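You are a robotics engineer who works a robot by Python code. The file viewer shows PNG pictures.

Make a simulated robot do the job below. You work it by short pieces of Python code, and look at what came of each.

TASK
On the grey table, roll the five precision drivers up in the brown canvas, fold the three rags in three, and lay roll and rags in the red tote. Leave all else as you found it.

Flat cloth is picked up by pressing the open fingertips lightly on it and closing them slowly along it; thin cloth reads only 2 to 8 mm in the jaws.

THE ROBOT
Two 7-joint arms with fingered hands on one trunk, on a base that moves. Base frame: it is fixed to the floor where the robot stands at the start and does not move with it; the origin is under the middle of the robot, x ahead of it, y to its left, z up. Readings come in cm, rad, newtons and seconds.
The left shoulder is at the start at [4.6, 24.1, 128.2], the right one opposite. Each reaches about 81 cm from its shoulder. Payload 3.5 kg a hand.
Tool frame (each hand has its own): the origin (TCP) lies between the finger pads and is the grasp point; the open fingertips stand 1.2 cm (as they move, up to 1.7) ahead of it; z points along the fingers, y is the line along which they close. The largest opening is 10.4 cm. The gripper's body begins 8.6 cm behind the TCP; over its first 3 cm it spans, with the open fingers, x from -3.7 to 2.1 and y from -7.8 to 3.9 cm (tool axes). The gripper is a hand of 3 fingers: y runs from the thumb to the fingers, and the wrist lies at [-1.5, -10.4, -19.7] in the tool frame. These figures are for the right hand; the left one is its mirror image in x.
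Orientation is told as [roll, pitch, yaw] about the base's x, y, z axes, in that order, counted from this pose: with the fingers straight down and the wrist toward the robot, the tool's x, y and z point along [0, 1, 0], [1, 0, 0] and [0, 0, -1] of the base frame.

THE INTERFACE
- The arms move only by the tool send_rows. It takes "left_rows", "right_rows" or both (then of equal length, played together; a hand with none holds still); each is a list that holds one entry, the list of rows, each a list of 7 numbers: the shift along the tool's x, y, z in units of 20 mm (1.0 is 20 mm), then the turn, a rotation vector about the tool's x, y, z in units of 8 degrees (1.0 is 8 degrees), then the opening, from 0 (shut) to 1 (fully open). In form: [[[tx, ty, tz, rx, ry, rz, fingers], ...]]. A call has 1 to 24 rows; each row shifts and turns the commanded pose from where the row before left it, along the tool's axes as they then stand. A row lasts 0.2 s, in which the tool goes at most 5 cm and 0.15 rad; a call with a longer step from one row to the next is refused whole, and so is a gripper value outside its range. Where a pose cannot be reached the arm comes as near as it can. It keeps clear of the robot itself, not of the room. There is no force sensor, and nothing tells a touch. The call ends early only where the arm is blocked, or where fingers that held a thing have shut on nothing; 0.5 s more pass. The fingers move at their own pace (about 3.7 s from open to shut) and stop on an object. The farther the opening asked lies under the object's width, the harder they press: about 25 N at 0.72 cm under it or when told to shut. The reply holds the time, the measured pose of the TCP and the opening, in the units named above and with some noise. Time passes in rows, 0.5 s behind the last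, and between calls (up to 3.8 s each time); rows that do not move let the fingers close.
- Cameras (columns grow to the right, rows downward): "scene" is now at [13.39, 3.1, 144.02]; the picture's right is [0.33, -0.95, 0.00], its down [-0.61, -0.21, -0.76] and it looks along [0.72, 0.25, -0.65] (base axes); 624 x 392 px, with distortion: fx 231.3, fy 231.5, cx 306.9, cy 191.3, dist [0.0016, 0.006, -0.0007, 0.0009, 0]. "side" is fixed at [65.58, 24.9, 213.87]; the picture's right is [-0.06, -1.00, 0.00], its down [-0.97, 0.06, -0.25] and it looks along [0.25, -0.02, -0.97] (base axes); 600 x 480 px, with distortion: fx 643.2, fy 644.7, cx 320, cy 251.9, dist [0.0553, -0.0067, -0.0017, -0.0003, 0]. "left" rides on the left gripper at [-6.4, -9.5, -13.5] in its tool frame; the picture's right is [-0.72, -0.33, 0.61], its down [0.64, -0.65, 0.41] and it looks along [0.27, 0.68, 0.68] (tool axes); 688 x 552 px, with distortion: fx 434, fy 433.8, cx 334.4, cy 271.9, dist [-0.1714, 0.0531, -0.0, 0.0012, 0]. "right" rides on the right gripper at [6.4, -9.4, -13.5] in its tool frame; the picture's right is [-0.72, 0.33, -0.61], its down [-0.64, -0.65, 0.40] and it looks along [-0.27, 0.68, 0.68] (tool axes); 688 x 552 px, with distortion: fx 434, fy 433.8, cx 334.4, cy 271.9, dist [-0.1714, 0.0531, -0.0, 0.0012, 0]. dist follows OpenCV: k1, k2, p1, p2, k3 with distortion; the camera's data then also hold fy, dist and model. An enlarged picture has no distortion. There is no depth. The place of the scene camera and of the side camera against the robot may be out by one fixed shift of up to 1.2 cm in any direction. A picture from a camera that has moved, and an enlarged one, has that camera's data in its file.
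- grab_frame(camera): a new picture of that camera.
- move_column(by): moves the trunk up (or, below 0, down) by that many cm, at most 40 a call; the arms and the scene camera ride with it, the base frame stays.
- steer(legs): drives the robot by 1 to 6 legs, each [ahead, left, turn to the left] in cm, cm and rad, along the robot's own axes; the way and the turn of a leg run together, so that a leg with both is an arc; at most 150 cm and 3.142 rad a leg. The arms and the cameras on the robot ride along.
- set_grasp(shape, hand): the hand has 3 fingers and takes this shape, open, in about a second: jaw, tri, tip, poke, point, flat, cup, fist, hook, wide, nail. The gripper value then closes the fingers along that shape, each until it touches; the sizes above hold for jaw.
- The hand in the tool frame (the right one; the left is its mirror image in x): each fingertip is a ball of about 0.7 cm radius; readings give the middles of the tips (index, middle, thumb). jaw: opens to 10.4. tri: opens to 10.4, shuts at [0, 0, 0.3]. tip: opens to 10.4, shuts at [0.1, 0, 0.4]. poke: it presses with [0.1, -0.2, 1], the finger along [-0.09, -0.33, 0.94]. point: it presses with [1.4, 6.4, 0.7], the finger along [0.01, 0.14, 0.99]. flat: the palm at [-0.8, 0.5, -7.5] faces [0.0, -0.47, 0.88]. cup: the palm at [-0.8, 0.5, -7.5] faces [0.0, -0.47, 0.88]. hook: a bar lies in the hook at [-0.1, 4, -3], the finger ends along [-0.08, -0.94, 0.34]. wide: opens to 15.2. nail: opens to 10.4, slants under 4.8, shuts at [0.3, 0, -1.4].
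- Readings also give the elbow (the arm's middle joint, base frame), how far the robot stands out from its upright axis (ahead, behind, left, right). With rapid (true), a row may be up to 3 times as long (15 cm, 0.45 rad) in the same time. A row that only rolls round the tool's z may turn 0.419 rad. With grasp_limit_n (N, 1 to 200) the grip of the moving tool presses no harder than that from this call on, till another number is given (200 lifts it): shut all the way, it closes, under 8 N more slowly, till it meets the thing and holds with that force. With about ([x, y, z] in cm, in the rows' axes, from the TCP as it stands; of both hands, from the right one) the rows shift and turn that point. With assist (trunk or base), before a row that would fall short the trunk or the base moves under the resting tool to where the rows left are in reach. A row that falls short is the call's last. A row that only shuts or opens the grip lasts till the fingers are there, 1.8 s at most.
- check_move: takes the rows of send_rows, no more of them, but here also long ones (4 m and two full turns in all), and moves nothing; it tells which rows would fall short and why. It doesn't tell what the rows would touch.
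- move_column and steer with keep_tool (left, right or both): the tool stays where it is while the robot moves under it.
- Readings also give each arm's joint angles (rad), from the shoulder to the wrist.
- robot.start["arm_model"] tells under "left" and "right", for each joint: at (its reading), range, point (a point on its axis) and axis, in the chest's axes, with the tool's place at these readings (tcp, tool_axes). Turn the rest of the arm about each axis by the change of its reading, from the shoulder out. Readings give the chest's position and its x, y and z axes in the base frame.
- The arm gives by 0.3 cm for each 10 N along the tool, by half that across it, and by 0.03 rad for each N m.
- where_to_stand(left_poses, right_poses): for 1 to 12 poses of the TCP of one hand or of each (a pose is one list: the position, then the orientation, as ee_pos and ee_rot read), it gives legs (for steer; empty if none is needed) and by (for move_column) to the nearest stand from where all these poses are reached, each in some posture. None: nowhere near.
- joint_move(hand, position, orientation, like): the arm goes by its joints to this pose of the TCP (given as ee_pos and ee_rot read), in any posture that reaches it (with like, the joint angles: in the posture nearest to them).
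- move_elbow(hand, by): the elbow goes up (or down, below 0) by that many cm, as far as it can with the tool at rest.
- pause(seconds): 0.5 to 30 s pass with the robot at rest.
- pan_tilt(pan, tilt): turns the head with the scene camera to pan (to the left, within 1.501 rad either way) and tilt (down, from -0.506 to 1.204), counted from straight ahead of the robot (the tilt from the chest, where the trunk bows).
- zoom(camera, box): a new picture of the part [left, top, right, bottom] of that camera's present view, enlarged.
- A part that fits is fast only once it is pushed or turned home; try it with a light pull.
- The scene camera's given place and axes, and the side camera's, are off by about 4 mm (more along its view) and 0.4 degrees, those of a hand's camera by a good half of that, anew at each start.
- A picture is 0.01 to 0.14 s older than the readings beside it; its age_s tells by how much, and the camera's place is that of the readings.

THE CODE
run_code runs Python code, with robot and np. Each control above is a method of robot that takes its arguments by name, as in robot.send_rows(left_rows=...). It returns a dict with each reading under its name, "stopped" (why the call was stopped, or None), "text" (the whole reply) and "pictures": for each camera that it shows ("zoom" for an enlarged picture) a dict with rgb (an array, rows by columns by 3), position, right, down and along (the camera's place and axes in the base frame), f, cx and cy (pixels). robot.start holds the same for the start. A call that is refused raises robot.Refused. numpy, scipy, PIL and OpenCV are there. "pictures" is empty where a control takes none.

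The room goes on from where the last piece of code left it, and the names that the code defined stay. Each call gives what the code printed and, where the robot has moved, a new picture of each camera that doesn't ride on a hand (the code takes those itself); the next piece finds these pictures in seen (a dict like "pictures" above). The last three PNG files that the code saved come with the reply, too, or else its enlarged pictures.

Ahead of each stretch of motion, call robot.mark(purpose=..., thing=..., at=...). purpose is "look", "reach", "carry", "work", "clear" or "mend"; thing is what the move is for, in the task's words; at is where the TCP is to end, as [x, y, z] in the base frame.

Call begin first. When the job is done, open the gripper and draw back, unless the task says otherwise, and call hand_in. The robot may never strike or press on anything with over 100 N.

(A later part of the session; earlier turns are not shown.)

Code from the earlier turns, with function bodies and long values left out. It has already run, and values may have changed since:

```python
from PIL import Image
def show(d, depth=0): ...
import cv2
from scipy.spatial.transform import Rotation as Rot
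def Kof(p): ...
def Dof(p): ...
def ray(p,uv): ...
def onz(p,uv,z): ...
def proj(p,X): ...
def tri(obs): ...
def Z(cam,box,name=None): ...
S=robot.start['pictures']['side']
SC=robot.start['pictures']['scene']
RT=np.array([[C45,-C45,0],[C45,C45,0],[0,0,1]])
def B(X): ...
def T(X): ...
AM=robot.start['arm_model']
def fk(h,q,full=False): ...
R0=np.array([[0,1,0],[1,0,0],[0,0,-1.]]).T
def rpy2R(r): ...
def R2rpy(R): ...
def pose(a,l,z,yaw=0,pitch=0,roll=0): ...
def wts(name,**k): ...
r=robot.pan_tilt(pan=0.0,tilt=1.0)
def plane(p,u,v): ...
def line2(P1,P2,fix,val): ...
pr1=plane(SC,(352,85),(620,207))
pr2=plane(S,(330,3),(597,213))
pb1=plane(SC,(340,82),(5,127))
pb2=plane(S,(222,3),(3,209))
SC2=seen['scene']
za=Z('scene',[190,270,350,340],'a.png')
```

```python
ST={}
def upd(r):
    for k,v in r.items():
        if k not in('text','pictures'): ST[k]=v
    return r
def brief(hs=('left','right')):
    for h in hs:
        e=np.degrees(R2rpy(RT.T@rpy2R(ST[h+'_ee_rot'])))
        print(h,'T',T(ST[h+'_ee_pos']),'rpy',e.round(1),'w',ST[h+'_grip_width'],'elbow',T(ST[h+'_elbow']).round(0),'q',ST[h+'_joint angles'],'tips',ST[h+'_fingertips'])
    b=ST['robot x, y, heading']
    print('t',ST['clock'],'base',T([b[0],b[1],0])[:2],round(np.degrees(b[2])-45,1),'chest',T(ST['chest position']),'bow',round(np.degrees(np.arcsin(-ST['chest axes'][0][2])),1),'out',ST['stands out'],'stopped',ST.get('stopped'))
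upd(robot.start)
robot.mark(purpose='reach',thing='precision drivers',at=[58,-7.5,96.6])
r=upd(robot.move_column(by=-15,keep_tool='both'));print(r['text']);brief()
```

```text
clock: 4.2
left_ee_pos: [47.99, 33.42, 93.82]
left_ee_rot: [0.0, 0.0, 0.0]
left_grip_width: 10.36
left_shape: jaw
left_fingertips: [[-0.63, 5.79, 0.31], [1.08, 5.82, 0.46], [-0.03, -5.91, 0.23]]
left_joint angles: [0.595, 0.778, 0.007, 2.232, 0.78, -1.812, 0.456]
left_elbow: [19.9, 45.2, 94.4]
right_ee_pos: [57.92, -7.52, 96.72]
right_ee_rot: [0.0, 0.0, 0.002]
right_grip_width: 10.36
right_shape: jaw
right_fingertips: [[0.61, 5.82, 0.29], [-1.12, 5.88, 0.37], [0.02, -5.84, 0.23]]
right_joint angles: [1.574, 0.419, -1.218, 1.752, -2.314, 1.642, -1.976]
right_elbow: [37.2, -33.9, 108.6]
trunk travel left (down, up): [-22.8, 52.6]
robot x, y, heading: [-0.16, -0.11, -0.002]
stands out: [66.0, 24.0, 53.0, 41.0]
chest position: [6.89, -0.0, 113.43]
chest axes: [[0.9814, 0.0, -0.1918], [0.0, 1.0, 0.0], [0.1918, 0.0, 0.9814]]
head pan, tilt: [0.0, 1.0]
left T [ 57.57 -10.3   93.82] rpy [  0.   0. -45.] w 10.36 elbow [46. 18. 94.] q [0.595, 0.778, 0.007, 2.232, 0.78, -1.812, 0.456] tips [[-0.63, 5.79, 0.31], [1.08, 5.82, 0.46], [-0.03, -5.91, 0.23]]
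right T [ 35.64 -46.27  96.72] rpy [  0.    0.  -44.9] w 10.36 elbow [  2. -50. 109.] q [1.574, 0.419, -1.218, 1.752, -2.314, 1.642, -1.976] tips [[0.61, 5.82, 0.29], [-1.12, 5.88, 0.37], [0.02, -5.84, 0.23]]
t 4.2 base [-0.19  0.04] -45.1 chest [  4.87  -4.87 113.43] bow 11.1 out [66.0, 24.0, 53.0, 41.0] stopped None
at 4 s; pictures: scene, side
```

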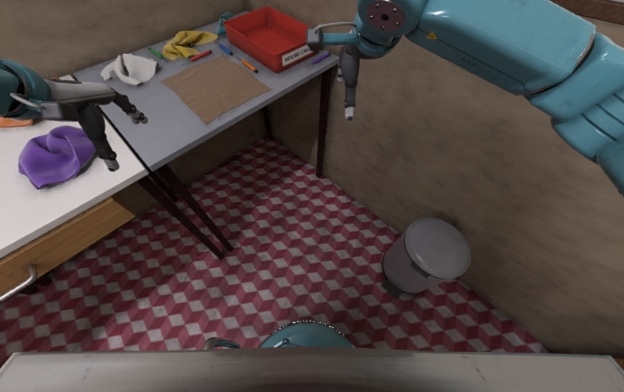

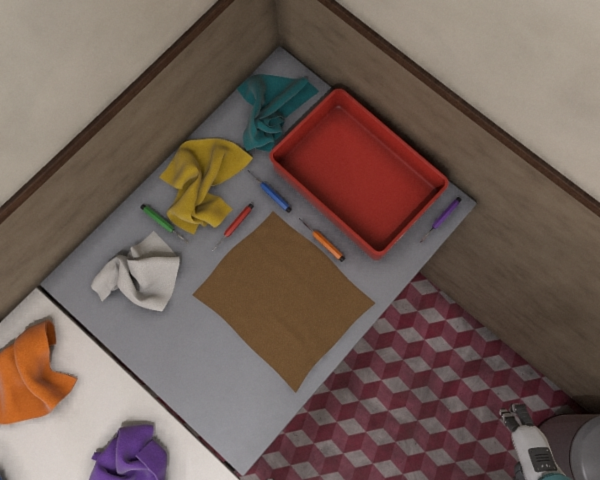

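```python
SC3=seen['scene'];print(SC3['position'],SC3['along'])
zc=Z('scene',[190,290,370,380],'a.png')
for z in (0,20,30,50,70,90): print(z,onz(za,(455,213),z),onz(SC3,(308,321),z),onz(za,(107,183),z),onz(SC3,(210,339),z))
from scipy.optimize import least_squares
def Rt(yaw=0,pitch=0,roll=0):
    # table-frame tool axes. roll: about the hand's heading (lean), pitch>0: fingers point back toward the wrist side
    return Rot.from_euler('z',yaw,degrees=True).as_matrix()@Rot.from_euler('y',pitch,degrees=True).as_matrix()@Rot.from_euler('x',roll,degrees=True).as_matrix()@R0
def chest(a,l,hd,dz=-15):
    s=-dz/15;bow=0.0736+s*(0.193-0.0736);x=2.81+s*4.24
    Rz=Rot.from_euler('z',hd,degrees=True).as_matrix()
    return np.array([a,l,128.38+dz])+Rz@[x,0,0],Rz@Rot.from_euler('y',bow).as_matrix()
def chest_now(): return T(ST['chest position']),RT.T@np.array(ST['chest axes']).T
def ik(h,P,R,ch,q0,w=0.02):
    lo,hi=np.array(AM[h]['range']).T;cp,cR=ch
    def f(q):
        p,A=fk(h,q);return np.r_[cp+cR@p-P,20*Rot.from_matrix(R.T@cR@A).as_rotvec(),w*(q-q0)]
    s=least_squares(f,np.clip(q0,lo+.031,hi-.031),bounds=(lo+.03,hi-.03))
    _,_,pts=fk(h,s.x,True)
    return s.x,np.linalg.norm(s.fun[:6]),cp+cR@pts[3],cp+cR@pts[5]
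QN={'left':np.array([0.595,0.778,0.007,2.232,0.78,-1.812,0.456]),'right':np.array([1.574,0.419,-1.218,1.752,-2.314,1.642,-1.976])}
for st in [(42,-36,0),(44,-40,0)]:
  print(st)
  for n,h,P,R in [('purple','right',(71.3,-76,79),Rt(0,0,-15)),('red','right',(104,-47,79),Rt()),('orangeR','right',(85.5,-55.5,79),Rt(90,10)),('blueR','right',(101,-56,79),Rt(90,10)),('orangeL','left',(85.5,-55.5,79),Rt(-90,-15)),('blueL','left',(101,-56,79),Rt(-90,-15)),('green','left',(116,-35.5,79),Rt(-90,0,0)),('green30','left',(116,-35.5,79),Rt(-90,0,30)),('put','right',(90,-43,79),Rt()),('putL','left',(90,-40,79),Rt()),('p+','right',(92,-43,81),Rt(0,35)),('p-','right',(90,-43,81),Rt(0,-45)),('p+L','left',(92,-40,81),Rt(0,35)),('p-L','left',(90,-40,81),Rt(0,-45))]:
    q,e,el,wr=ik(h,np.array(P),R,chest(*st),QN[h]);print('  ',n,round(e,2),q,el.round(0),wr.round(0))
```

```text
[ 17.56  -0.01 126.21] [ 0.54 -0.   -0.84]
0 [26.02  0.13  0.  ] [25.22 -0.51  0.  ] [29.86 49.74  0.  ] [18.06 44.56  0.  ]
20 [24.05  0.12 20.  ] [24.01 -0.43 20.  ] [27.35 42.71 20.  ] [17.98 37.5  20.  ]
30 [23.07  0.11 30.  ] [23.4  -0.39 30.  ] [26.1  39.19 30.  ] [17.94 33.97 30.  ]
50 [21.1   0.09 50.  ] [22.19 -0.31 50.  ] [23.59 32.16 50.  ] [17.86 26.91 50.  ]
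70 [19.13  0.07 70.  ] [20.97 -0.23 70.  ] [21.07 25.13 70.  ] [17.78 19.84 70.  ]
90 [17.16  0.05 90.  ] [19.76 -0.15 90.  ] [18.56 18.09 90.  ] [17.7  12.78 90.  ]
(42, -36, 0)
   purple 2.49 [ 2.06  2.11 -2.53  2.48 -2.83  0.89 -2.41] [ 38. -87. 107.] [ 62. -75.  97.]
   red 0.0 [ 1.3   0.45 -1.37  1.5  -2.56  1.22 -2.01] [ 77. -71. 101.] [ 94. -49.  99.]
   orangeR 5.02 [ 2.12  0.71 -2.54  2.14 -2.08  0.39 -2.97] [ 74. -78. 119.] [ 81. -59. 100.]
   blueR 9.29 [ 2.04  0.55 -2.54  1.71 -2.08  0.18 -2.97] [ 77. -74. 118.] [ 91. -60.  98.]
   orangeL 0.0 [ 0.76 -0.22 -0.77  1.34  0.86 -1.19 -0.75] [ 68. -20.  90.] [ 87. -40.  95.]
   blueL 2.41 [ 1.42 -0.37 -1.56  0.26  2.29 -0.81 -1.39] [ 76. -26. 104.] [ 99. -40.  96.]
   green 7.58 [ 1.44 -0.16 -0.52  0.2   1.09 -1.04 -1.49] [ 80. -18. 106.] [106. -24.  99.]
   green30 1.44 [ 1.38 -0.19 -0.38  0.2   0.98 -0.81 -1.82] [ 79. -19. 105.] [105. -25.  97.]
   put 0.0 [ 1.21  0.5  -1.47  2.03 -2.73  1.57 -1.67] [ 75. -72.  99.] [ 80. -45.  99.]
   putL 0.0 [ 0.7  -0.06 -0.95  1.76 -0.15 -1.72  0.92] [ 67. -16.  88.] [ 80. -38.  99.]
   p+ 0.0 [ 1.33  0.32 -1.24  1.44 -2.04  1.66 -2.12] [ 78. -67. 101.] [ 95. -45. 103.]
   p- 2.44 [ 1.78 -0.11 -2.54  2.06 -2.83  1.98 -0.48] [ 81. -55. 111.] [ 69. -42.  90.]
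   p+L 0.0 [ 1.06 -0.23 -0.67  1.13  0.36 -1.9   0.75] [ 74. -21.  96.] [ 95. -38. 103.]
   p-L 0.0 [ 0.55  0.11 -1.32  1.79 -1.01 -1.41  1.35] [ 62. -11.  85.] [ 69. -38.  88.]
(44, -40, 0)
   purple 5.31 [ 1.98  2.07 -2.54  2.48 -2.83  0.78 -2.35] [ 41. -91. 108.] [ 63. -79.  97.]
   red 0.0 [ 1.3   0.38 -1.4   1.54 -2.6   1.29 -1.92] [ 79. -73. 100.] [ 94. -49.  99.]
   orangeR 3.2 [ 2.13  0.6  -2.54  2.14 -1.99  0.34 -2.97] [ 78. -80. 120.] [ 83. -61. 100.]
   blueR 7.99 [ 2.06  0.46 -2.54  1.75 -1.99  0.19 -2.97] [ 80. -76. 119.] [ 92. -61.  98.]
   orangeL 0.0 [ 0.68 -0.08 -0.79  1.56  0.88 -1.24 -0.69] [ 69. -20.  88.] [ 87. -40.  95.]
   blueL 0.0 [ 1.26 -0.37 -0.47  0.35  1.13 -1.09 -1.35] [ 78. -28. 102.] [103. -41.  95.]
   green 5.74 [ 1.44 -0.1  -0.51  0.2   1.1  -1.14 -1.53] [ 82. -20. 106.] [109. -24.  99.]
   green30 0.0 [ 1.23 -0.08 -0.34  0.53  0.88 -1.   -1.71] [ 80. -19. 100.] [107. -25.  97.]
   put 0.0 [ 1.21  0.37 -1.51  2.01 -2.75  1.66 -1.6 ] [ 78. -72.  98.] [ 80. -45.  99.]
   putL 0.0 [ 0.63  0.05 -0.92  1.94 -0.14 -1.76  0.89] [ 67. -17.  86.] [ 80. -38.  99.]
   p+ 0.0 [ 1.32  0.24 -1.26  1.46 -2.06  1.68 -2.02] [ 80. -68. 101.] [ 95. -45. 103.]
   p- 1.33 [ 1.76 -0.2  -2.54  2.03 -2.83  1.98 -0.46] [ 82. -56. 110.] [ 69. -44.  89.]
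   p+L 0.0 [ 1.   -0.06 -0.75  1.38  0.5  -1.98  0.83] [ 76. -20.  94.] [ 95. -38. 103.]
   p-L 0.0 [ 0.45  0.23 -1.27  1.95 -1.06 -1.38  1.32] [ 61. -12.  84.] [ 69. -38.  88.]
at 4 s; pictures: a.png
```

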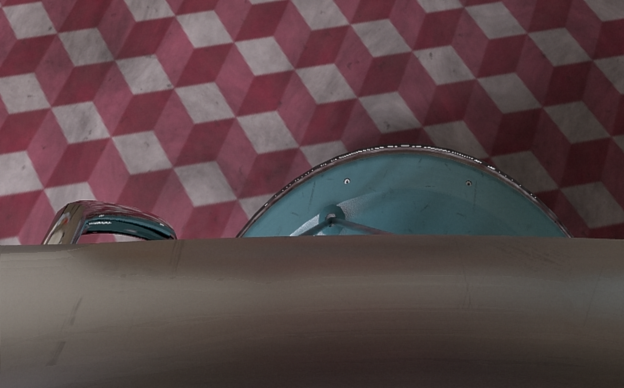

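```python
print(fk('left',QN['left'])[0],fk('right',QN['left'])[0])
QN['left']=np.array([0.6,0.6,-0.5,1.9,0.5,-1.5,0.5]);QN['right']=QN['left'].copy()
for st in [(44,-38,0),(46,-38,0),(47,-34,-15)]:
  print(st)
  for n,h,P,R in [('purple','right',(71.3,-76,79),Rt(0,0,-15)),('purple','right',(71.3,-76,79),Rt(-15,-15,-15)),('red','right',(104,-47,79),Rt()),('orangeR','right',(85.5,-55.5,79),Rt(90,10)),('blueR','right',(101,-56,79),Rt(90,10)),('orangeL','left',(85.5,-55.5,79),Rt(-90,-15)),('blueL','left',(101,-56,79),Rt(-90,-15)),('green','left',(115,-35.5,79),Rt(-75,0,15)),('green30','left',(116,-35.5,79),Rt(-90,0,30)),('put','right',(90,-43,79),Rt()),('putL','left',(90,-40,79),Rt()),('p+','right',(92,-43,81),Rt(0,35)),('p-','right',(90,-43,81),Rt(0,-45)),('p+L','left',(92,-40,81),Rt(0,35)),('p-L','left',(90,-40,81),Rt(0,-45))]:
    q,e,el,wr=ik(h,np.array(P),R,chest(*st),QN[h]);print('  ',n,round(e,2),q,el.round(0),wr.round(0))
```

```text
[ 44.09  33.43 -11.38] [ 44.09 -33.45 -11.39]
(44, -38, 0)
   purple 4.23 [-0.97  2.54 -0.54  2.48 -0.61 -1.28  2.77] [ 76. -80. 120.] [ 62. -77.  96.]
   purple 4.06 [-0.59  1.41 -0.6   2.48 -0.8  -1.48  1.86] [ 50. -92. 107.] [ 56. -70.  90.]
   red 0.0 [ 0.85  0.18 -0.71  1.57  0.15 -1.46  0.7 ] [ 73. -66.  91.] [ 94. -48.  99.]
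   orangeR 0.0 [ 0.66  0.66 -0.57  2.    1.19 -1.6  -0.74] [ 66. -79.  92.] [ 87. -62. 100.]
   blueR 0.0 [ 1.03  0.34 -0.54  1.2   1.08 -1.65 -1.14] [ 76. -71.  95.] [103. -63. 100.]
   orangeL 0.0 [ 0.77 -0.08 -0.9   1.49  0.93 -1.14 -0.63] [ 71. -18.  89.] [ 87. -40.  95.]
   blueL 0.51 [ 1.41 -0.37 -1.49  0.21  2.24 -0.9  -1.42] [ 78. -28. 104.] [102. -41.  95.]
   green 0.48 [ 1.42 -0.17 -0.43  0.2   0.9  -0.92 -1.36] [ 82. -20. 105.] [108. -26.  98.]
   green30 0.0 [ 1.28 -0.11 -0.43  0.44  0.95 -0.94 -1.7 ] [ 81. -18. 101.] [107. -25.  97.]
   put 0.0 [ 0.59  0.19 -0.85  2.06 -0.06 -1.75  0.86] [ 66. -66.  86.] [ 80. -44.  99.]
   putL 0.0 [ 0.66  0.01 -0.96  1.88 -0.14 -1.77  0.93] [ 68. -16.  87.] [ 80. -38.  99.]
   p+ 0.0 [ 1.    0.11 -0.78  1.5   0.63 -1.98  0.85] [ 76. -63.  94.] [ 95. -44. 103.]
   p- 0.0 [ 0.36  0.37 -1.17  2.07 -1.05 -1.29  1.31] [ 59. -71.  85.] [ 69. -44.  88.]
   p+L 0.0 [ 1.   -0.14 -0.72  1.32  0.43 -1.97  0.81] [ 76. -20.  94.] [ 95. -38. 103.]
   p-L 0.0 [ 0.49  0.18 -1.32  1.89 -1.05 -1.42  1.33] [ 63. -11.  84.] [ 69. -38.  88.]
(46, -38, 0)
   purple 4.75 [-1.1   2.54 -0.59  2.48 -0.71 -1.46  2.82] [ 79. -81. 117.] [ 61. -78.  96.]
   purple 4.18 [-0.71  1.42 -0.59  2.48 -0.91 -1.51  1.93] [ 52. -92. 107.] [ 56. -70.  90.]
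   red 0.0 [ 0.8   0.21 -0.71  1.67  0.13 -1.51  0.72] [ 74. -66.  90.] [ 94. -48.  99.]
   orangeR 0.0 [ 0.61  0.7  -0.58  2.08  1.19 -1.58 -0.7 ] [ 67. -80.  92.] [ 87. -62. 100.]
   blueR 0.0 [ 0.97  0.39 -0.55  1.33  1.1  -1.65 -1.08] [ 77. -72.  94.] [103. -63. 100.]
   orangeL 0.0 [ 0.74 -0.05 -0.94  1.57  0.9  -1.13 -0.56] [ 72. -18.  88.] [ 87. -40.  95.]
   blueL 0.0 [ 1.14 -0.37 -0.5   0.56  1.04 -1.11 -1.21] [ 79. -26.  99.] [103. -41.  95.]
   green 0.0 [ 1.24 -0.07 -0.54  0.61  0.87 -1.05 -1.15] [ 82. -18. 100.] [109. -26.  98.]
   green30 0.0 [ 1.15 -0.   -0.58  0.76  0.97 -0.98 -1.5 ] [ 81. -16.  98.] [107. -25.  97.]
   put 0.0 [ 0.55  0.2  -0.88  2.12 -0.1  -1.79  0.87] [ 67. -66.  86.] [ 80. -44.  99.]
   putL 0.0 [ 0.62  0.02 -0.99  1.94 -0.18 -1.8   0.94] [ 69. -16.  86.] [ 80. -38.  99.]
   p+ 0.0 [ 1.    0.16 -0.85  1.6   0.71 -1.98  0.95] [ 78. -65.  94.] [ 95. -44. 103.]
   p- 0.0 [ 0.34  0.39 -1.21  2.1  -1.1  -1.33  1.32] [ 60. -71.  85.] [ 69. -44.  88.]
   p+L 0.0 [ 1.   -0.07 -0.83  1.42  0.56 -1.98  0.93] [ 78. -18.  94.] [ 95. -38. 103.]
   p-L 0.0 [ 0.46  0.18 -1.36  1.93 -1.09 -1.46  1.33] [ 64. -11.  84.] [ 69. -38.  88.]
(47, -34, -15)
   purple 1.6 [ 0.17 -0.37  0.77  2.48  0.24 -1.73 -1.13] [ 53. -51.  84.] [ 62. -74.  98.]
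   purple 2.49 [-0.25  1.42 -0.6   2.48 -0.49 -1.19  1.56] [ 41. -88. 106.] [ 58. -70.  93.]
   red 0.0 [ 0.91 -0.01 -0.82  1.43  0.17 -1.38  0.59] [ 71. -63.  92.] [ 94. -48.  99.]
   orangeR 0.0 [ 0.8   0.44 -0.71  1.84  1.16 -1.7  -0.89] [ 64. -75.  91.] [ 87. -62. 100.]
   blueR 0.0 [ 1.16  0.06 -0.62  0.91  1.   -1.64 -1.33] [ 75. -66.  98.] [103. -63. 100.]
   orangeL 0.0 [ 0.71  0.16 -0.92  1.78  0.78 -1.06 -0.29] [ 78. -15.  88.] [ 87. -40.  95.]
   blueL 0.0 [ 0.94 -0.03 -0.59  1.12  1.02 -1.12 -0.85] [ 83. -21.  92.] [103. -41.  95.]
   green 0.0 [ 1.    0.35 -0.6   1.22  0.88 -1.13 -0.75] [ 86. -11.  95.] [109. -26.  98.]
   green30 0.0 [ 0.95  0.41 -0.64  1.29  0.96 -0.98 -1.1 ] [85. -9. 94.] [107. -25.  97.]
   put 0.0 [ 0.63  0.09 -0.97  1.99 -0.02 -1.68  0.75] [ 63. -64.  86.] [ 80. -44.  99.]
   putL 0.0 [ 0.54  0.13 -0.91  2.09 -0.26 -1.94  1.05] [ 74. -15.  85.] [ 80. -38.  99.]
   p+ 0.0 [ 0.99 -0.14 -0.79  1.36  0.48 -1.97  0.64] [ 73. -59.  94.] [ 95. -44. 103.]
   p- 0.0 [ 0.34  0.31 -1.19  2.04 -1.01 -1.05  1.22] [ 53. -67.  84.] [ 69. -44.  88.]
   p+L 0.0 [ 1.    0.25 -0.89  1.7   0.78 -1.98  1.27] [ 85. -14.  94.] [ 95. -38. 103.]
   p-L 0.0 [ 0.43  0.24 -1.34  1.98 -1.16 -1.69  1.36] [ 70. -11.  84.] [ 69. -38.  88.]
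at 4 s; pictures: none, as the robot has not moved
```

```python
for h in ['left','right']:
    q=np.array(robot.start[h+'_joint angles'])
    P=T(robot.start[h+'_ee_pos']);R=RT.T@rpy2R(robot.start[h+'_ee_rot'])
    for dz in np.linspace(0,-15,11):
        q,e,el,wr=ik(h,P,R,chest(-0.19,0.04,-45.1,dz),q)
    print(h,q,ST[h+'_joint angles'])
AR={}
def swivels(h,P,R,ch,n=72):
    # elbow circle
    cp,cR=ch;sg=1 if h=='left' else -1
    sh=cp+cR@np.array([2,24.05*sg,0]);wr=P+R@np.array([1.5*sg,-10.44,-19.72])
    return sh,wr,np.linalg.norm(wr-sh)
for q4 in (0.3,0.6,1,1.5,2,2.3,2.5):
    _,_,pts=fk('left',[0,0,0,q4,0,0,0],True);print(q4,np.linalg.norm(pts[5]-pts[1]).round(1),end='; ')
print()
tasks=[('purple','right',(71.3,-76.5,79),Rt(0,0,-15)),('red','right',(104,-47,79),Rt()),('orangeL','left',(85.5,-55.5,79),Rt(-90,-15)),('blueL','left',(101,-56,79),Rt(-90,-15)),('green30','left',(116,-35.5,79),Rt(-90,0,25)),('put','right',(92,-43,79),Rt()),('putL','left',(92,-43,79),Rt())]
for dz in (-15,-8):
  for st in [(40,-30,-20),(42,-30,-20),(44,-30,-20),(42,-33,-15),(42,-28,-25),(44,-30,-10)]:
    print(dz,st,[(n,swivels(h,np.array(P),R,chest(*st,dz))[2].round(0)) for n,h,P,R in tasks])
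```

```text
left [ 0.59  0.78  0.01  2.23  0.78 -1.81  0.45] [0.595, 0.778, 0.007, 2.232, 0.78, -1.812, 0.456]
right [ 1.57  0.41 -1.22  1.75 -2.32  1.64 -1.98] [1.574, 0.419, -1.218, 1.752, -2.314, 1.642, -1.976]
0.3 58.2; 0.6 57.1; 1 53.7; 1.5 46.4; 2 36.2; 2.3 29.0; 2.5 23.8; 
-15 (40, -30, -20) [('purple', np.float64(31.0)), ('red', np.float64(56.0)), ('orangeL', np.float64(46.0)), ('blueL', np.float64(58.0)), ('green30', np.float64(56.0)), ('put', np.float64(45.0)), ('putL', np.float64(42.0))]
-15 (42, -30, -20) [('purple', np.float64(29.0)), ('red', np.float64(54.0)), ('orangeL', np.float64(45.0)), ('blueL', np.float64(56.0)), ('green30', np.float64(55.0)), ('put', np.float64(43.0)), ('putL', np.float64(41.0))]
-15 (44, -30, -20) [('purple', np.float64(28.0)), ('red', np.float64(52.0)), ('orangeL', np.float64(44.0)), ('blueL', np.float64(55.0)), ('green30', np.float64(53.0)), ('put', np.float64(41.0)), ('putL', np.float64(40.0))]
-15 (42, -33, -15) [('purple', np.float64(26.0)), ('red', np.float64(52.0)), ('orangeL', np.float64(45.0)), ('blueL', np.float64(57.0)), ('green30', np.float64(56.0)), ('put', np.float64(42.0)), ('putL', np.float64(41.0))]
-15 (42, -28, -25) [('purple', np.float64(32.0)), ('red', np.float64(56.0)), ('orangeL', np.float64(44.0)), ('blueL', np.float64(55.0)), ('green30', np.float64(53.0)), ('put', np.float64(45.0)), ('putL', np.float64(41.0))]
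-15 (44, -30, -10) [('purple', np.float64(26.0)), ('red', np.float64(48.0)), ('orangeL', np.float64(48.0)), ('blueL', np.float64(59.0)), ('green30', np.float64(57.0)), ('put', np.float64(37.0)), ('putL', np.float64(44.0))]
-8 (40, -30, -20) [('purple', np.float64(36.0)), ('red', np.float64(60.0)), ('orangeL', np.float64(51.0)), ('blueL', np.float64(62.0)), ('green30', np.float64(61.0)), ('put', np.float64(49.0)), ('putL', np.float64(47.0))]
-8 (42, -30, -20) [('purple', np.float64(35.0)), ('red', np.float64(58.0)), ('orangeL', np.float64(50.0)), ('blueL', np.float64(60.0)), ('green30', np.float64(59.0)), ('put', np.float64(48.0)), ('putL', np.float64(46.0))]
-8 (44, -30, -20) [('purple', np.float64(34.0)), ('red', np.float64(56.0)), ('orangeL', np.float64(48.0)), ('blueL', np.float64(59.0)), ('green30', np.float64(57.0)), ('put', np.float64(46.0)), ('putL', np.float64(44.0))]
-8 (42, -33, -15) [('purple', np.float64(32.0)), ('red', np.float64(56.0)), ('orangeL', np.float64(50.0)), ('blueL', np.float64(61.0)), ('green30', np.float64(60.0)), ('put', np.float64(46.0)), ('putL', np.float64(45.0))]
-8 (42, -28, -25) [('purple', np.float64(37.0)), ('red', np.float64(59.0)), ('orangeL', np.float64(49.0)), ('blueL', np.float64(60.0)), ('green30', np.float64(58.0)), ('put', np.float64(49.0)), ('putL', np.float64(45.0))]
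-8 (44, -30, -10) [('purple', np.float64(31.0)), ('red', np.float64(52.0)), ('orangeL', np.float64(52.0)), ('blueL', np.float64(63.0)), ('green30', np.float64(61.0)), ('put', np.float64(42.0)), ('putL', np.float64(48.0))]
at 4 s; pictures: none, as the robot has not moved
```

```python
lib=r'''
from scipy.spatial.transform import Rotation as Rot, Slerp
from scipy.interpolate import PchipInterpolator
ZT=78.4
def jac(h,q):
    m=AM[h];R=np.eye(3);t=np.zeros(3);pts=[];axs=[]
    for i in range(7):
        p=np.array(m['point'][i]);ax=np.array(m['axis'][i]);ax=ax/np.linalg.norm(ax)
        pts.append(R@p+t);axs.append(R@ax)
        Ri=cv2.Rodrigues(ax*(q[i]-m['at'][i]))[0]
        t=R@(p-Ri@p)+t;R=R@Ri
    P=R@np.array(m['tcp'])+t;A=R@np.array(m['tool_axes']).T
    pts=np.array(pts);axs=np.array(axs)
    return P,A,pts,np.r_[np.cross(axs,P-pts).T,20*axs.T]
def step_ik(h,q,P,R,ch):
    cp,cR=ch;Pc=cR.T@(P-cp);Rc=cR.T@R;lo,hi=np.array(AM[h]['range']).T;q=np.array(q,float)
    for it in range(60):
        p,A,pts,J=jac(h,q);e=np.r_[Pc-p,20*Rot.from_matrix(Rc@A.T).as_rotvec()]
        if np.linalg.norm(e)<.02:break
        for k in range(3):
            dq=J.T@np.linalg.solve(J@J.T+.5*np.eye(6),e)
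            bad=((q+dq>hi-.03)&(dq>0)&(q>hi-.05))|((q+dq<lo+.03)&(dq<0)&(q<lo+.05))
            if not bad.any():break
            J=J.copy();J[:,bad]=0
        q=np.clip(q+dq*min(1,.08/max(abs(dq).max(),1e-9)),lo+.03,hi-.03)
    return q,np.linalg.norm(e),pts@cR.T+cp
TOTE=[np.array([74.4,-82.8,ZT]),np.array([107,-60.0,85.4])]
def dbox(p,lo,hi): return np.linalg.norm(np.maximum(0,np.maximum(lo-p,p-hi)),axis=-1)
def clear(h,P,R,pts):
    sg=1 if h=='left' else -1
    s=np.linspace(0,1,6)[:,None]
    balls=[(pts[1]+(pts[3]-pts[1])*s,6.),(pts[3]+(pts[5]-pts[3])*s,5.),((P+R@np.array([-6.4*sg,-9.4,-13.5]))[None],2.2),((P+R@np.array([1.5*sg,-7.1,-15.3]))[None],4.)]
    o={}
    for c,r in balls:
        for n,d in [('wall',c[:,1]+84.8),('back',126-c[:,0]),('table',dbox(c,np.array([67.5,-86,0]),np.array([127,80,ZT]))),('tote',dbox(c,*TOTE))]:
            o[n]=min(o.get(n,99),float(d.min()-r))
    return o
def sim(h,path,q=None,ch=None,quiet=False,tag=''):
    q=np.array(ST[h+'_joint angles']) if q is None else q; ch=ch or chest_now()
    lo,hi=np.array(AM[h]['range']).T;o={};em=0;mg=9;mj=0
    for P,R,g in path:
        q,e,pts=step_ik(h,q,P,R,ch);em=max(em,e);m=np.minimum(q-lo,hi-q)
        if m.min()<mg: mg=m.min();mj=m.argmin()+1
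        for k,v in clear(h,P,R,pts).items(): o[k]=min(o.get(k,99),v)
    if not quiet: print(tag,h,len(path),'rows err %.2f lim %.2f(j%d)'%(em,mg,mj),{k:round(v,1) for k,v in o.items()},'q',q,'el',pts[3].round(0))
    return q,em,o,pts
def plan(start,wps,v=3.5,w=0.12,n=None,ease=True):
    """start,(wps): (P,R,grip cm). smooth path through them -> list of row poses"""
    W=[start]+list(wps);Ps=np.array([x[0] for x in W],float);Rs=Rot.from_matrix(np.array([x[1] for x in W]));G=np.array([x[2] for x in W],float)
    d=np.maximum(np.maximum(np.linalg.norm(np.diff(Ps,axis=0),axis=1)/v,(Rs[:-1].inv()*Rs[1:]).magnitude()/w),0.3)
    s=np.r_[0,np.cumsum(d)];f=PchipInterpolator(s,Ps) if len(W)>2 else (lambda x:Ps[0]+np.outer(x/s[-1],Ps[1]-Ps[0]))
    rv=(Rs*Rs[0].inv()).as_rotvec();fr=PchipInterpolator(s,rv)
    N=n or int(np.ceil(s[-1]+(1.5 if ease else 0)))
    while True:
        vel=np.ones(N)
        if ease and N>=4: vel[0]=vel[-1]=.45;vel[1]=vel[-2]=.8
        u=np.minimum(np.cumsum(vel)/vel.sum()*s[-1],s[-1])
        PP=f(u);RR=Rot.from_rotvec(fr(u))*Rs[0];GG=np.interp(u,s,G)
        A=np.r_[Ps[:1],PP];RA=Rot.concatenate([Rs[:1],RR])
        if np.linalg.norm(np.diff(A,axis=0),axis=1).max()<4.9 and (RA[:-1].inv()*RA[1:]).magnitude().max()<.148: break
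        N+=1
    return [(PP[i],RR[i].as_matrix(),GG[i]) for i in range(N)]
CMD={};MAXW={'left':10.4,'right':10.4}
def meas(h): return T(ST[h+'_ee_pos']),RT.T@rpy2R(ST[h+'_ee_rot'])
def sync(h,g=None):
    P,R=meas(h);CMD[h]=(P,R,CMD[h][2] if (g is None and h in CMD) else (g if g is not None else 10.4))
def rows(h,start,path):
    out=[];P,R,_=start
    for P1,R1,g in path:
        out.append([float(x) for x in np.r_[R.T@(P1-P)/2,Rot.from_matrix(R.T@R1).as_rotvec()/np.radians(8),np.clip(g/MAXW[h],0,1)]]);P,R=P1,R1
    return out
def run(left=None,right=None,**kw):
    ps={h:list(p) for h,p in (('left',left),('right',right)) if p}
    N=max(len(p) for p in ps.values())
    for h in ps: ps[h]+= [ps[h][-1]]*(N-len(ps[h]))
    k=int(np.ceil(N/24));m=int(np.ceil(N/k))
    for i in range(0,N,m):
        r=upd(robot.send_rows(**{h+'_rows':[rows(h,CMD[h],p[i:i+m])] for h,p in ps.items()},**kw))
        for h,p in ps.items(): CMD[h]=p[i:i+m][-1]
        if r.get('stopped'):
            print('STOPPED',r['stopped']);print(r['text'])
            for h in ps: sync(h)
            return r
    for h in ps:
        P,R=meas(h);print(h,'at',P,'err',P-CMD[h][0],'rot',np.degrees(Rot.from_matrix(R@CMD[h][1].T).as_rotvec()).round(1),'w',ST[h+'_grip_width'])
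    return r
def W(a,l,z,R,g): return (np.array([a,l,z],float),R,g)
def hold(p,n,g=None): return [(p[0],p[1],p[2] if g is None else g)]*n
def G(cam,name=None):
    p=robot.grab_frame(camera=cam)['pictures'][cam]
    if name: Image.fromarray(p['rgb']).save(name)
    return p
'''
open('lib.py','w').write(lib);exec(lib)
STAND=(44,-29,-22);ch=chest(*STAND)
Rp=Rt(0,-8,-12)
ready=W(68,-66,92,Rt(0,0,-5),2.6)
for q0 in [[0.2,0.2,-0.3,2.2,0,-1.5,0],[0.2,0.5,-0.3,2.2,0.3,-1.5,0],[0.2,0.8,-0.3,2.2,0.5,-1.5,0.3],[0.3,1.1,-0.3,2.2,0.8,-1.5,0.5]]:
    q,e,el,wr=ik('right',ready[0],ready[1],ch,np.array(q0));print('ready',q,el.round(0),e)
    p1=plan(ready,[W(71,-76,84,Rp,2.6),W(71.3,-76.5,79,Rp,2.6)]);q=sim('right',p1,q,ch,tag=' purple')[0]
    p2=plan(p1[-1],[W(70,-75,88,Rp,2.6),W(85,-50,88,Rt(),2.6),W(93,-42,79,Rt(),2.6)]);q=sim('right',p2,q,ch,tag=' put')[0]
    p3=plan(p2[-1],[W(98,-44,84,Rt(),2.6),W(104,-47,79,Rt(),2.6)]);q=sim('right',p3,q,ch,tag=' red')[0]
```

```text
ready [ 0.49  0.67  0.06  2.48  1.01 -1.98  0.29] [ 45. -76.  91.] 4.275959580918446
 purple right 7 rows err 3.71 lim 0.03(j4) {'wall': 5.1, 'back': 59.7, 'table': 11.0, 'tote': 10.5} q [ 0.03  0.12  0.43  2.3   0.53 -1.43 -0.64] el [ 40. -58.  83.]
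 put right 17 rows err 1.75 lim 0.03(j6) {'wall': 6.0, 'back': 36.1, 'table': 6.9, 'tote': 11.3} q [ 0.51 -0.32 -0.56  1.67 -0.22 -1.47  0.16] el [ 58. -49.  87.]
 red right 6 rows err 0.01 lim 0.03(j2) {'wall': 24.1, 'back': 25.1, 'table': 6.5, 'tote': 8.0} q [ 0.9  -0.35 -0.37  1.09 -0.09 -1.22  0.12] el [ 66. -52.  93.]
ready [ 0.49  0.67  0.06  2.48  1.01 -1.98  0.29] [ 45. -76.  91.] 4.2759595811185775
 purple right 7 rows err 3.71 lim 0.03(j4) {'wall': 5.1, 'back': 59.7, 'table': 11.0, 'tote': 10.5} q [ 0.03  0.12  0.43  2.3   0.53 -1.43 -0.64] el [ 40. -58.  83.]
 put right 17 rows err 1.75 lim 0.03(j6) {'wall': 6.0, 'back': 36.1, 'table': 6.9, 'tote': 11.3} q [ 0.51 -0.32 -0.56  1.67 -0.22 -1.47  0.16] el [ 58. -49.  87.]
 red right 6 rows err 0.01 lim 0.03(j2) {'wall': 24.1, 'back': 25.1, 'table': 6.5, 'tote': 8.0} q [ 0.9  -0.35 -0.37  1.09 -0.09 -1.22  0.12] el [ 66. -52.  93.]
ready [ 0.49  0.67  0.06  2.48  1.01 -1.98  0.29] [ 45. -76.  91.] 4.275959581930966
 purple right 7 rows err 3.71 lim 0.03(j4) {'wall': 5.1, 'back': 59.7, 'table': 11.0, 'tote': 10.5} q [ 0.03  0.12  0.43  2.3   0.53 -1.43 -0.64] el [ 40. -58.  83.]
 put right 17 rows err 1.75 lim 0.03(j6) {'wall': 6.0, 'back': 36.1, 'table': 6.9, 'tote': 11.3} q [ 0.51 -0.32 -0.56  1.67 -0.22 -1.47  0.16] el [ 58. -49.  87.]
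 red right 6 rows err 0.01 lim 0.03(j2) {'wall': 24.1, 'back': 25.1, 'table': 6.5, 'tote': 8.0} q [ 0.9  -0.35 -0.37  1.09 -0.09 -1.22  0.12] el [ 66. -52.  93.]
ready [ 0.49  0.67  0.06  2.48  1.01 -1.98  0.29] [ 45. -76.  91.] 4.275959580739211
 purple right 7 rows err 3.71 lim 0.03(j4) {'wall': 5.1, 'back': 59.7, 'table': 11.0, 'tote': 10.5} q [ 0.03  0.12  0.43  2.3   0.53 -1.43 -0.64] el [ 40. -58.  83.]
 put right 17 rows err 1.75 lim 0.03(j6) {'wall': 6.0, 'back': 36.1, 'table': 6.9, 'tote': 11.3} q [ 0.51 -0.32 -0.56  1.67 -0.22 -1.47  0.16] el [ 58. -49.  87.]
 red right 6 rows err 0.01 lim 0.03(j2) {'wall': 24.1, 'back': 25.1, 'table': 6.5, 'tote': 8.0} q [ 0.9  -0.35 -0.37  1.09 -0.09 -1.22  0.12] el [ 66. -52.  93.]
at 4 s; pictures: none, as the robot has not moved
```

```python
def seqR():
    Rp=Rt(0,-8,-12)
    return [W(69,-68,89,Rt(0,-10,-5),2.6),W(71,-76,84,Rp,2.6),W(71.3,-76.5,79,Rp,2.6),W(70.5,-75,86,Rp,2.6),W(70.5,-60,86,Rt(0,-10),2.6),W(85,-47,84,Rt(),2.6),W(93,-42,79,Rt(),2.6),W(98,-44,84,Rt(),2.6),W(104,-47,79,Rt(),2.6),W(92,-42,82,Rt(),2.6),W(99,-47,79,Rt(),2.6),W(90,-42,81,Rt(0,35),2.6),W(88,-42,81,Rt(0,-45),2.6)]
def seqL():
    return [W(95,-25,90,Rt(-30,-10),2.6),W(85.5,-55.5,79,Rt(-90,-12),2.6),W(92,-42,81,Rt(),2.6),W(101,-56,79,Rt(-90,-12),2.6),W(92,-42,81,Rt(),2.6),W(116,-35.5,79,Rt(-90,0,22),2.6),W(92,-42,81,Rt(),2.6),W(99,-34,79,Rt(),2.6),W(88,-35,81,Rt(0,-30,-20),2.6)]
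def evalseq(h,seq,ch,q0):
    q,e,el,wr=ik(h,seq[0][0],seq[0][1],ch,np.array(q0));out=[];O={};els=[el]
    for a,b in zip(seq[:-1],seq[1:]):
        q,e,o,pts=sim(h,plan(a,[b],v=4.8,w=.14,ease=False),q,ch,quiet=True);out.append(round(float(e),1));els.append(pts[3])
        for k in o:O[k]=round(min(O.get(k,99),o[k]),1)
    return out,O,np.array(els)
for dz,st in [(-15,(42,-29,-22)),(-8,(47,-30,-18)),(-8,(48,-33,-12)),(-6,(48,-31,-18))]:
    ch=chest(*st,dz);print(dz,st)
    for q0 in [[0.2,0.5,-0.3,2.2,0.3,-1.5,0],[0.4,1.0,-0.6,2.2,0.5,-1.5,0.6]]:
        o,O,els=evalseq('right',seqR(),ch,q0);print('  R',o,O,els[[0,2,6,8,11,12]].round(0).tolist())
    o,O,els=evalseq('left',seqL(),ch,ST['left_joint angles']);print('  L',o,O,els[[0,1,3,5,8]].round(0).tolist())
```

```text
-15 (42, -29, -22)
  R [1.4, 0.0, 0.0, 4.1, 2.3, 0.0, 0.0, 0.0, 0.0, 0.0, 0.0, 0.0] {'wall': 5.9, 'back': 25.1, 'table': 3.3, 'tote': 8.0} [[46.0, -60.0, 84.0], [44.0, -54.0, 83.0], [57.0, -48.0, 88.0], [66.0, -52.0, 96.0], [67.0, -52.0, 97.0], [43.0, -57.0, 83.0]]
  R [1.4, 0.0, 0.0, 4.1, 2.3, 0.0, 0.0, 0.0, 0.0, 0.0, 0.0, 0.0] {'wall': 5.9, 'back': 25.1, 'table': 3.3, 'tote': 8.0} [[46.0, -60.0, 84.0], [44.0, -54.0, 83.0], [57.0, -48.0, 88.0], [66.0, -52.0, 96.0], [67.0, -52.0, 97.0], [43.0, -57.0, 83.0]]
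  L [0.0, 0.0, 0.0, 0.0, 0.0, 0.0, 0.0, 0.0] {'wall': 34.2, 'back': 10.3, 'table': -0.3, 'tote': 11.8} [[74.0, 3.0, 90.0], [78.0, -16.0, 90.0], [83.0, -22.0, 98.0], [86.0, -11.0, 98.0], [62.0, -1.0, 84.0]]
-8 (47, -30, -18)
  R [1.0, 0.0, 0.0, 3.4, 2.3, 0.0, 0.0, 0.0, 0.0, 0.0, 0.0, 0.0] {'wall': 5.9, 'back': 25.1, 'table': 3.3, 'tote': 10.4} [[52.0, -47.0, 91.0], [49.0, -48.0, 91.0], [55.0, -45.0, 93.0], [66.0, -50.0, 97.0], [66.0, -49.0, 98.0], [39.0, -46.0, 92.0]]
  R [1.0, 0.0, 0.0, 3.4, 2.3, 0.0, 0.0, 0.0, 0.0, 0.0, 0.0, 0.0] {'wall': 5.9, 'back': 25.1, 'table': 3.3, 'tote': 10.4} [[52.0, -47.0, 91.0], [49.0, -48.0, 91.0], [55.0, -45.0, 93.0], [66.0, -50.0, 97.0], [66.0, -49.0, 98.0], [39.0, -46.0, 92.0]]
  L [0.0, 0.0, 0.0, 0.0, 0.0, 0.0, 0.0, 0.0] {'wall': 34.2, 'back': 10.3, 'table': 6.0, 'tote': 11.8} [[71.0, 4.0, 95.0], [78.0, -15.0, 95.0], [83.0, -24.0, 104.0], [86.0, -11.0, 103.0], [57.0, -2.0, 91.0]]
-8 (48, -33, -12)
  R [3.5, 0.0, 1.2, 5.3, 4.7, 0.0, 0.0, 0.0, 0.0, 0.0, 0.0, 0.0] {'wall': 5.9, 'back': 25.1, 'table': 3.3, 'tote': 9.4} [[50.0, -49.0, 91.0], [48.0, -49.0, 91.0], [56.0, -47.0, 92.0], [66.0, -51.0, 95.0], [66.0, -49.0, 96.0], [40.0, -50.0, 93.0]]
  R [3.5, 0.0, 1.5, 6.4, 7.8, 15.5, 14.2, 16.7, 15.3, 14.6, 15.2, 17.6] {'wall': -8.4, 'back': 25.1, 'table': 3.3, 'tote': 10.5} [[69.0, -81.0, 126.0], [58.0, -87.0, 122.0], [71.0, -79.0, 126.0], [71.0, -79.0, 126.0], [71.0, -79.0, 126.0], [71.0, -79.0, 125.0]]
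  L [0.0, 0.0, 0.0, 0.0, 0.0, 0.0, 0.0, 0.0] {'wall': 34.2, 'back': 10.3, 'table': 6.2, 'tote': 11.8} [[69.0, 3.0, 95.0], [76.0, -15.0, 95.0], [82.0, -25.0, 104.0], [86.0, -13.0, 104.0], [54.0, -4.0, 91.0]]
-6 (48, -31, -18)
  R [0.4, 0.0, 0.0, 2.3, 1.1, 0.0, 0.0, 0.0, 0.0, 0.0, 0.0, 0.0] {'wall': 5.9, 'back': 25.1, 'table': 3.3, 'tote': 10.5} [[47.0, -47.0, 93.0], [47.0, -49.0, 93.0], [55.0, -46.0, 95.0], [66.0, -51.0, 99.0], [66.0, -50.0, 99.0], [40.0, -43.0, 96.0]]
  R [0.4, 1.8, 0.0, 3.3, 9.9, 18.5, 17.3, 20.7, 18.9, 18.2, 18.2, 19.4] {'wall': -6.7, 'back': 25.1, 'table': 3.3, 'tote': 10.5} [[63.0, -80.0, 130.0], [53.0, -85.0, 124.0], [66.0, -79.0, 128.0], [66.0, -79.0, 128.0], [66.0, -78.0, 129.0], [66.0, -79.0, 128.0]]
  L [0.0, 0.0, 0.0, 0.0, 0.0, 0.0, 0.0, 0.0] {'wall': 34.2, 'back': 10.3, 'table': 7.1, 'tote': 11.8} [[69.0, 4.0, 97.0], [78.0, -15.0, 97.0], [83.0, -24.0, 106.0], [86.0, -12.0, 105.0], [55.0, -3.0, 93.0]]
at 4 s; pictures: none, as the robot has not moved
```

```python
def ik2(h,P,R,ch,elbow,q0=(0.5,0.4,-0.5,1.9,0.2,-1.5,0.5)):
    lo,hi=np.array(AM[h]['range']).T;cp,cR=ch
    def f(q):
        p,A,pts,J=jac(h,q);return np.r_[cp+cR@p-P,20*Rot.from_matrix(R.T@cR@A).as_rotvec(),.02*(cp+cR@pts[3]-elbow)]
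    s=least_squares(f,np.array(q0),bounds=(lo+.03,hi-.03));pts=jac(h,s.x)[2]
    return s.x,np.linalg.norm(s.fun[:6]),cp+cR@pts[3]
for st in [(30,-34,-10),(28,-36,-10),(31,-32,-15)]:
  ch=chest(*st,-15);print(st)
  seq=seqR()[:7];seq[0]=W(66,-70,90,Rt(0,-12,-5),2.6)
  for el0 in [(45,-68,85),(45,-76,90)]:
    q,e,el=ik2('right',seq[0][0],seq[0][1],ch,np.array(el0))
    o,O,els=evalseq('right',seq,ch,q);print('  R',q,round(e,2),o,O,els[[0,2,4,6]].round(0).tolist())
```

```text
(30, -34, -10)
  R [ 0.36  0.11  0.39  2.48  0.45 -1.92 -0.28] 2.7 [0.6, 0.0, 0.0, 0.4, 0.0, 0.0] {'wall': 5.9, 'back': 36.1, 'table': 11.0, 'tote': 10.5} [[44.0, -61.0, 84.0], [39.0, -59.0, 83.0], [40.0, -51.0, 84.0], [56.0, -51.0, 93.0]]
  R [ 0.25  0.41  0.27  2.48  0.62 -1.74  0.02] 2.71 [0.6, 0.0, 0.0, 0.4, 0.0, 0.0] {'wall': 5.9, 'back': 36.1, 'table': 11.0, 'tote': 10.5} [[44.0, -61.0, 84.0], [39.0, -59.0, 83.0], [40.0, -51.0, 84.0], [56.0, -51.0, 93.0]]
(28, -36, -10)
  R [ 0.38  0.06  0.26  2.48  0.31 -1.9  -0.25] 2.14 [0.0, 0.0, 0.0, 0.0, 0.0, 0.0] {'wall': 5.9, 'back': 36.1, 'table': 11.0, 'tote': 10.5} [[47.0, -54.0, 87.0], [42.0, -55.0, 85.0], [39.0, -51.0, 85.0], [56.0, -53.0, 96.0]]
  R [ 0.31  0.4   0.12  2.48  0.49 -1.75  0.1 ] 2.14 [0.0, 0.0, 0.0, 0.0, 0.0, 0.0] {'wall': 5.9, 'back': 36.1, 'table': 11.0, 'tote': 10.5} [[47.0, -54.0, 87.0], [42.0, -55.0, 85.0], [39.0, -51.0, 85.0], [56.0, -53.0, 96.0]]
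(31, -32, -15)
  R [ 0.35  0.12  0.31  2.48  0.46 -1.86 -0.27] 1.25 [0.0, 0.0, 0.0, 0.0, 0.0, 0.0] {'wall': 5.9, 'back': 36.1, 'table': 11.0, 'tote': 10.5} [[45.0, -57.0, 85.0], [41.0, -57.0, 84.0], [41.0, -48.0, 85.0], [56.0, -51.0, 94.0]]
  R [ 0.26  0.45  0.18  2.48  0.61 -1.68  0.04] 1.26 [0.0, 0.0, 0.0, 0.0, 0.0, 0.0] {'wall': 5.9, 'back': 36.1, 'table': 11.0, 'tote': 10.5} [[45.0, -57.0, 85.0], [41.0, -57.0, 84.0], [41.0, -48.0, 85.0], [56.0, -51.0, 94.0]]
at 4 s; pictures: none, as the robot has not moved
```

```python
S1=(24,-33,-12);ch1=chest(*S1,-15)
seq=[W(66,-71,88,Rt(0,-10,-8),2.6)]+seqR()[1:4]+[W(70,-45,85,Rt(0,-5),2.6)]
q,e,el=ik2('right',seq[0][0],seq[0][1],ch1,np.array((42,-72,88)))
print(q,e,el,evalseq('right',seq,ch1,q))
def rebase(P,R,c0,c1): return c1[0]+c1[1]@c0[1].T@(P-c0[0]),c1[1]@c0[1].T@R
Pn,Rn=rebase(seq[0][0],seq[0][1],ch1,chest_now());print(Pn,B(Pn))
def leg_to(a,l,hd):
    b=ST['robot x, y, heading'];p=T([b[0],b[1],0])[:2];h0=b[2]-np.pi/4;th=np.radians(hd)-h0
    m=h0+th/2;d=np.array([a,l])-p;k=1 if abs(th)<1e-6 else (th/2)/np.sin(th/2)
    return [float(k*(d[0]*np.cos(m)+d[1]*np.sin(m))),float(k*(-d[0]*np.sin(m)+d[1]*np.cos(m))),float(th)]
print(leg_to(*S1))
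if e<0.1:
    robot.mark(purpose='reach',thing='purple precision driver',at=B(Pn).tolist())
    r=upd(robot.joint_move(hand='right',position=B(Pn).tolist(),orientation=R2rpy(RT@Rn).tolist(),like=q.tolist()));brief()
    r=upd(robot.set_grasp(shape='nail',hand='right'));print(r['text'])
    G('right','a.png')
```

```text
[ 0.36  0.33  0.08  2.34  0.35 -1.65 -0.05] 0.006851303216043844 [ 33.02 -69.65  85.35] ([0.0, 0.0, 0.0, 0.0], {'wall': 5.9, 'back': 59.9, 'table': 11.0, 'tote': 10.5}, array([[ 33.01, -69.65,  85.34],
       [ 34.86, -70.91,  86.31],
       [ 33.02, -69.92,  85.46],
       [ 35.59, -70.94,  86.53],
       [ 38.88, -54.95,  85.  ]]))
[ 14.41 -54.63  88.05] [ 48.82 -28.44  88.05]
[37.56056934992115, -17.69738437592701, 0.5779586531581287]
left T [ 57.59 -10.33  93.74] rpy [  0.    0.1 -45. ] w 10.36 elbow [46. 18. 94.] q [0.595, 0.777, 0.007, 2.231, 0.78, -1.812, 0.454] tips [[-0.63, 5.79, 0.31], [1.08, 5.82, 0.46], [-0.03, -5.91, 0.23]]
right T [ 14.39 -54.57  88.05] rpy [ -8.  -10.1 -33.1] w 10.4 elbow [-19. -41.  90.] q [0.354, 0.654, -0.091, 2.346, 0.471, -1.513, 0.272] tips [[0.61, 5.82, 0.29], [-1.12, 5.88, 0.37], [0.02, -5.84, 0.23]]
t 8.8 base [-0.19  0.04] -45.1 chest [  4.89  -4.89 113.41] bow 11.1 out [56.0, 24.0, 53.0, 50.0] stopped None
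clock: 9.7
left_ee_pos: [48.03, 33.42, 93.75]
left_ee_rot: [0.0, 0.002, 0.0]
left_grip_width: 10.36
left_shape: jaw
left_fingertips: [[-0.63, 5.79, 0.31], [1.08, 5.82, 0.46], [-0.03, -5.91, 0.23]]
left_joint angles: [0.595, 0.777, 0.007, 2.231, 0.78, -1.812, 0.454]
left_elbow: [19.9, 45.2, 94.4]
right_ee_pos: [48.8, -28.41, 88.06]
right_ee_rot: [-0.141, -0.176, 0.209]
right_grip_width: 10.29
right_shape: nail
right_fingertips: [[0.09, 5.83, 0.28], [-0.93, -0.37, -4.27], [0.02, -5.84, 0.23]]
right_joint angles: [0.356, 0.654, -0.093, 2.346, 0.469, -1.513, 0.271]
right_elbow: [15.6, -42.2, 89.7]
trunk travel left (down, up): [-22.8, 52.6]
robot x, y, heading: [-0.16, -0.11, -0.002]
stands out: [56.0, 24.0, 53.0, 50.0]
chest position: [6.92, -0.0, 113.41]
chest axes: [[0.9814, 0.0, -0.1922], [0.0, 1.0, 0.0], [0.1922, 0.0, 0.9814]]
head pan, tilt: [0.0, 1.0]
at 10 s; pictures: scene, side, a.png
```

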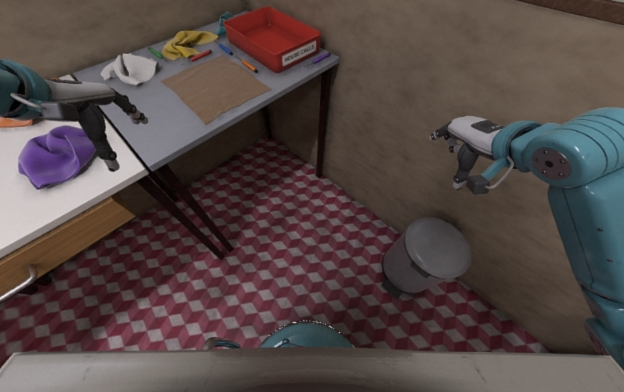

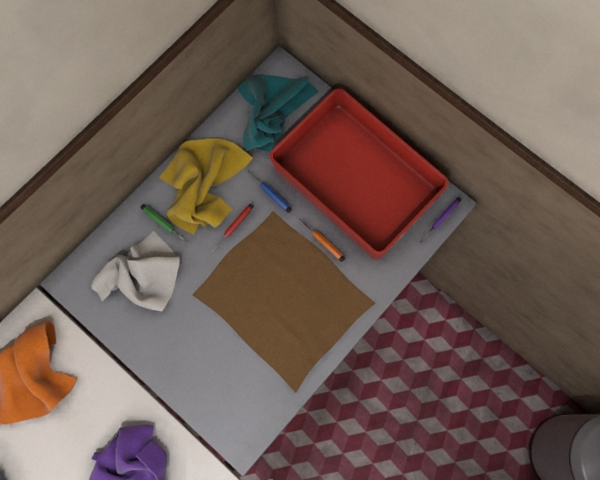

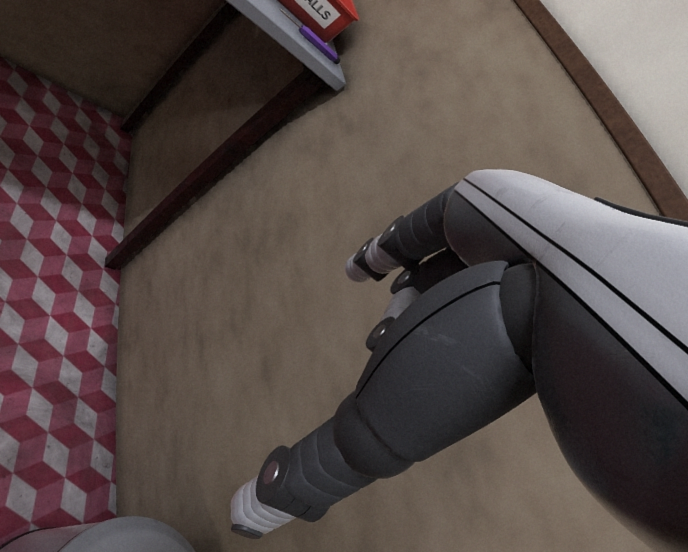

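```python
q=np.array(ST['right_joint angles']);P,R=meas('right')
for st in [(25,-29,-15),(27,-26,-18),(28,-24,-22),(28,-22,-25)]:
    ch1=chest(*st,-15);P1,R1=rebase(P,R,chest_now(),ch1)
    seq=[(P1,R1,2.6)]+seqR()[1:4]+[W(70,-45,85,Rt(0,-5),2.6)]
    qq=q;els=[];es=[]
    for a,b in zip(seq[:-1],seq[1:]):
        qq,e,o,pts=sim('right',plan(a,[b]),qq,ch1,quiet=True);els.append(pts[3].round(0).tolist());es.append(round(e,1))
    print(st,P1,rebase(T(ST['right_elbow']),R,chest_now(),ch1)[0],els,es,qq,'left',rebase(*meas('left'),chest_now(),ch1)[0],leg_to(*st))
```

```text
(25, -29, -15) [ 64.92 -69.11  88.05] [ 29.28 -73.84  89.67] [[32.0, -75.0, 91.0], [31.0, -74.0, 90.0], [33.0, -75.0, 91.0], [41.0, -60.0, 86.0]] [np.float64(0.0), np.float64(0.0), np.float64(0.0), np.float64(0.0)] [ 0.6   0.12 -0.7   2.15  0.03 -1.73  0.5 ] left [80.18 -9.19 93.74] [36.767946619637655, -12.658763448945603, 0.5255987755982989]
(27, -26, -18) [ 64.77 -68.14  88.05] [ 28.93 -71.    89.67] [[32.0, -73.0, 91.0], [31.0, -71.0, 90.0], [32.0, -73.0, 92.0], [40.0, -59.0, 86.0]] [np.float64(0.0), np.float64(0.0), np.float64(0.0), np.float64(0.0)] [ 0.58  0.16 -0.68  2.2   0.09 -1.72  0.47] left [83.14 -9.1  93.74] [37.14109015710628, -8.029499582972637, 0.47323889803846897]
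(28, -24, -22) [ 62.74 -68.68  88.05] [ 26.79 -69.02  89.67] [[32.0, -71.0, 92.0], [31.0, -70.0, 90.0], [32.0, -71.0, 92.0], [39.0, -58.0, 86.0]] [np.float64(0.0), np.float64(0.0), np.float64(0.0), np.float64(0.0)] [ 0.6   0.16 -0.68  2.18  0.14 -1.69  0.43] left [ 85.18 -11.06  93.74] [37.029070436311194, -4.476651070710477, 0.4034257279586958]
(28, -22, -25) [ 60.35 -68.43  88.05] [ 24.43 -66.9   89.67] [[32.0, -69.0, 92.0], [32.0, -68.0, 91.0], [32.0, -69.0, 92.0], [38.0, -57.0, 87.0]] [np.float64(0.0), np.float64(0.0), np.float64(0.0), np.float64(0.0)] [ 0.63  0.16 -0.68  2.13  0.19 -1.65  0.39] left [ 85.78 -12.07  93.74] [35.9176361066375, -1.8544354929614741, 0.3510658503988659]
at 10 s; pictures: none, as the robot has not moved
```

```python
robot.mark(purpose='reach',thing='purple precision driver',at=B([62.7,-68.7,88]).tolist())
r=upd(robot.steer(legs=[leg_to(28,-24,-22)]));brief()
sync('left');sync('right')
pr=G('right','a.png');pl=G('left','b.png')
```

```text
left T [ 85.67 -11.12  93.74] rpy [ -0.    0.1 -21.9] w 10.36 elbow [64. 10. 94.] q [0.595, 0.777, 0.007, 2.231, 0.78, -1.812, 0.454] tips [[-0.63, 5.79, 0.31], [1.08, 5.82, 0.46], [-0.03, -5.91, 0.23]]
right T [ 63.4  -68.8   88.05] rpy [ -8.1 -10.   -9.8] w 10.4 elbow [ 27. -69.  90.] q [0.356, 0.654, -0.093, 2.346, 0.469, -1.513, 0.271] tips [[0.11, 5.85, 0.19], [-0.88, -0.38, -4.69], [0.02, -6.06, 0.18]]
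t 12.3 base [ 28.64 -24.08] -21.7 chest [ 35.09 -26.87 113.41] bow 11.1 out [56.0, 24.0, 53.0, 50.0] stopped None
at 12 s; pictures: scene, side, a.png, b.png
```

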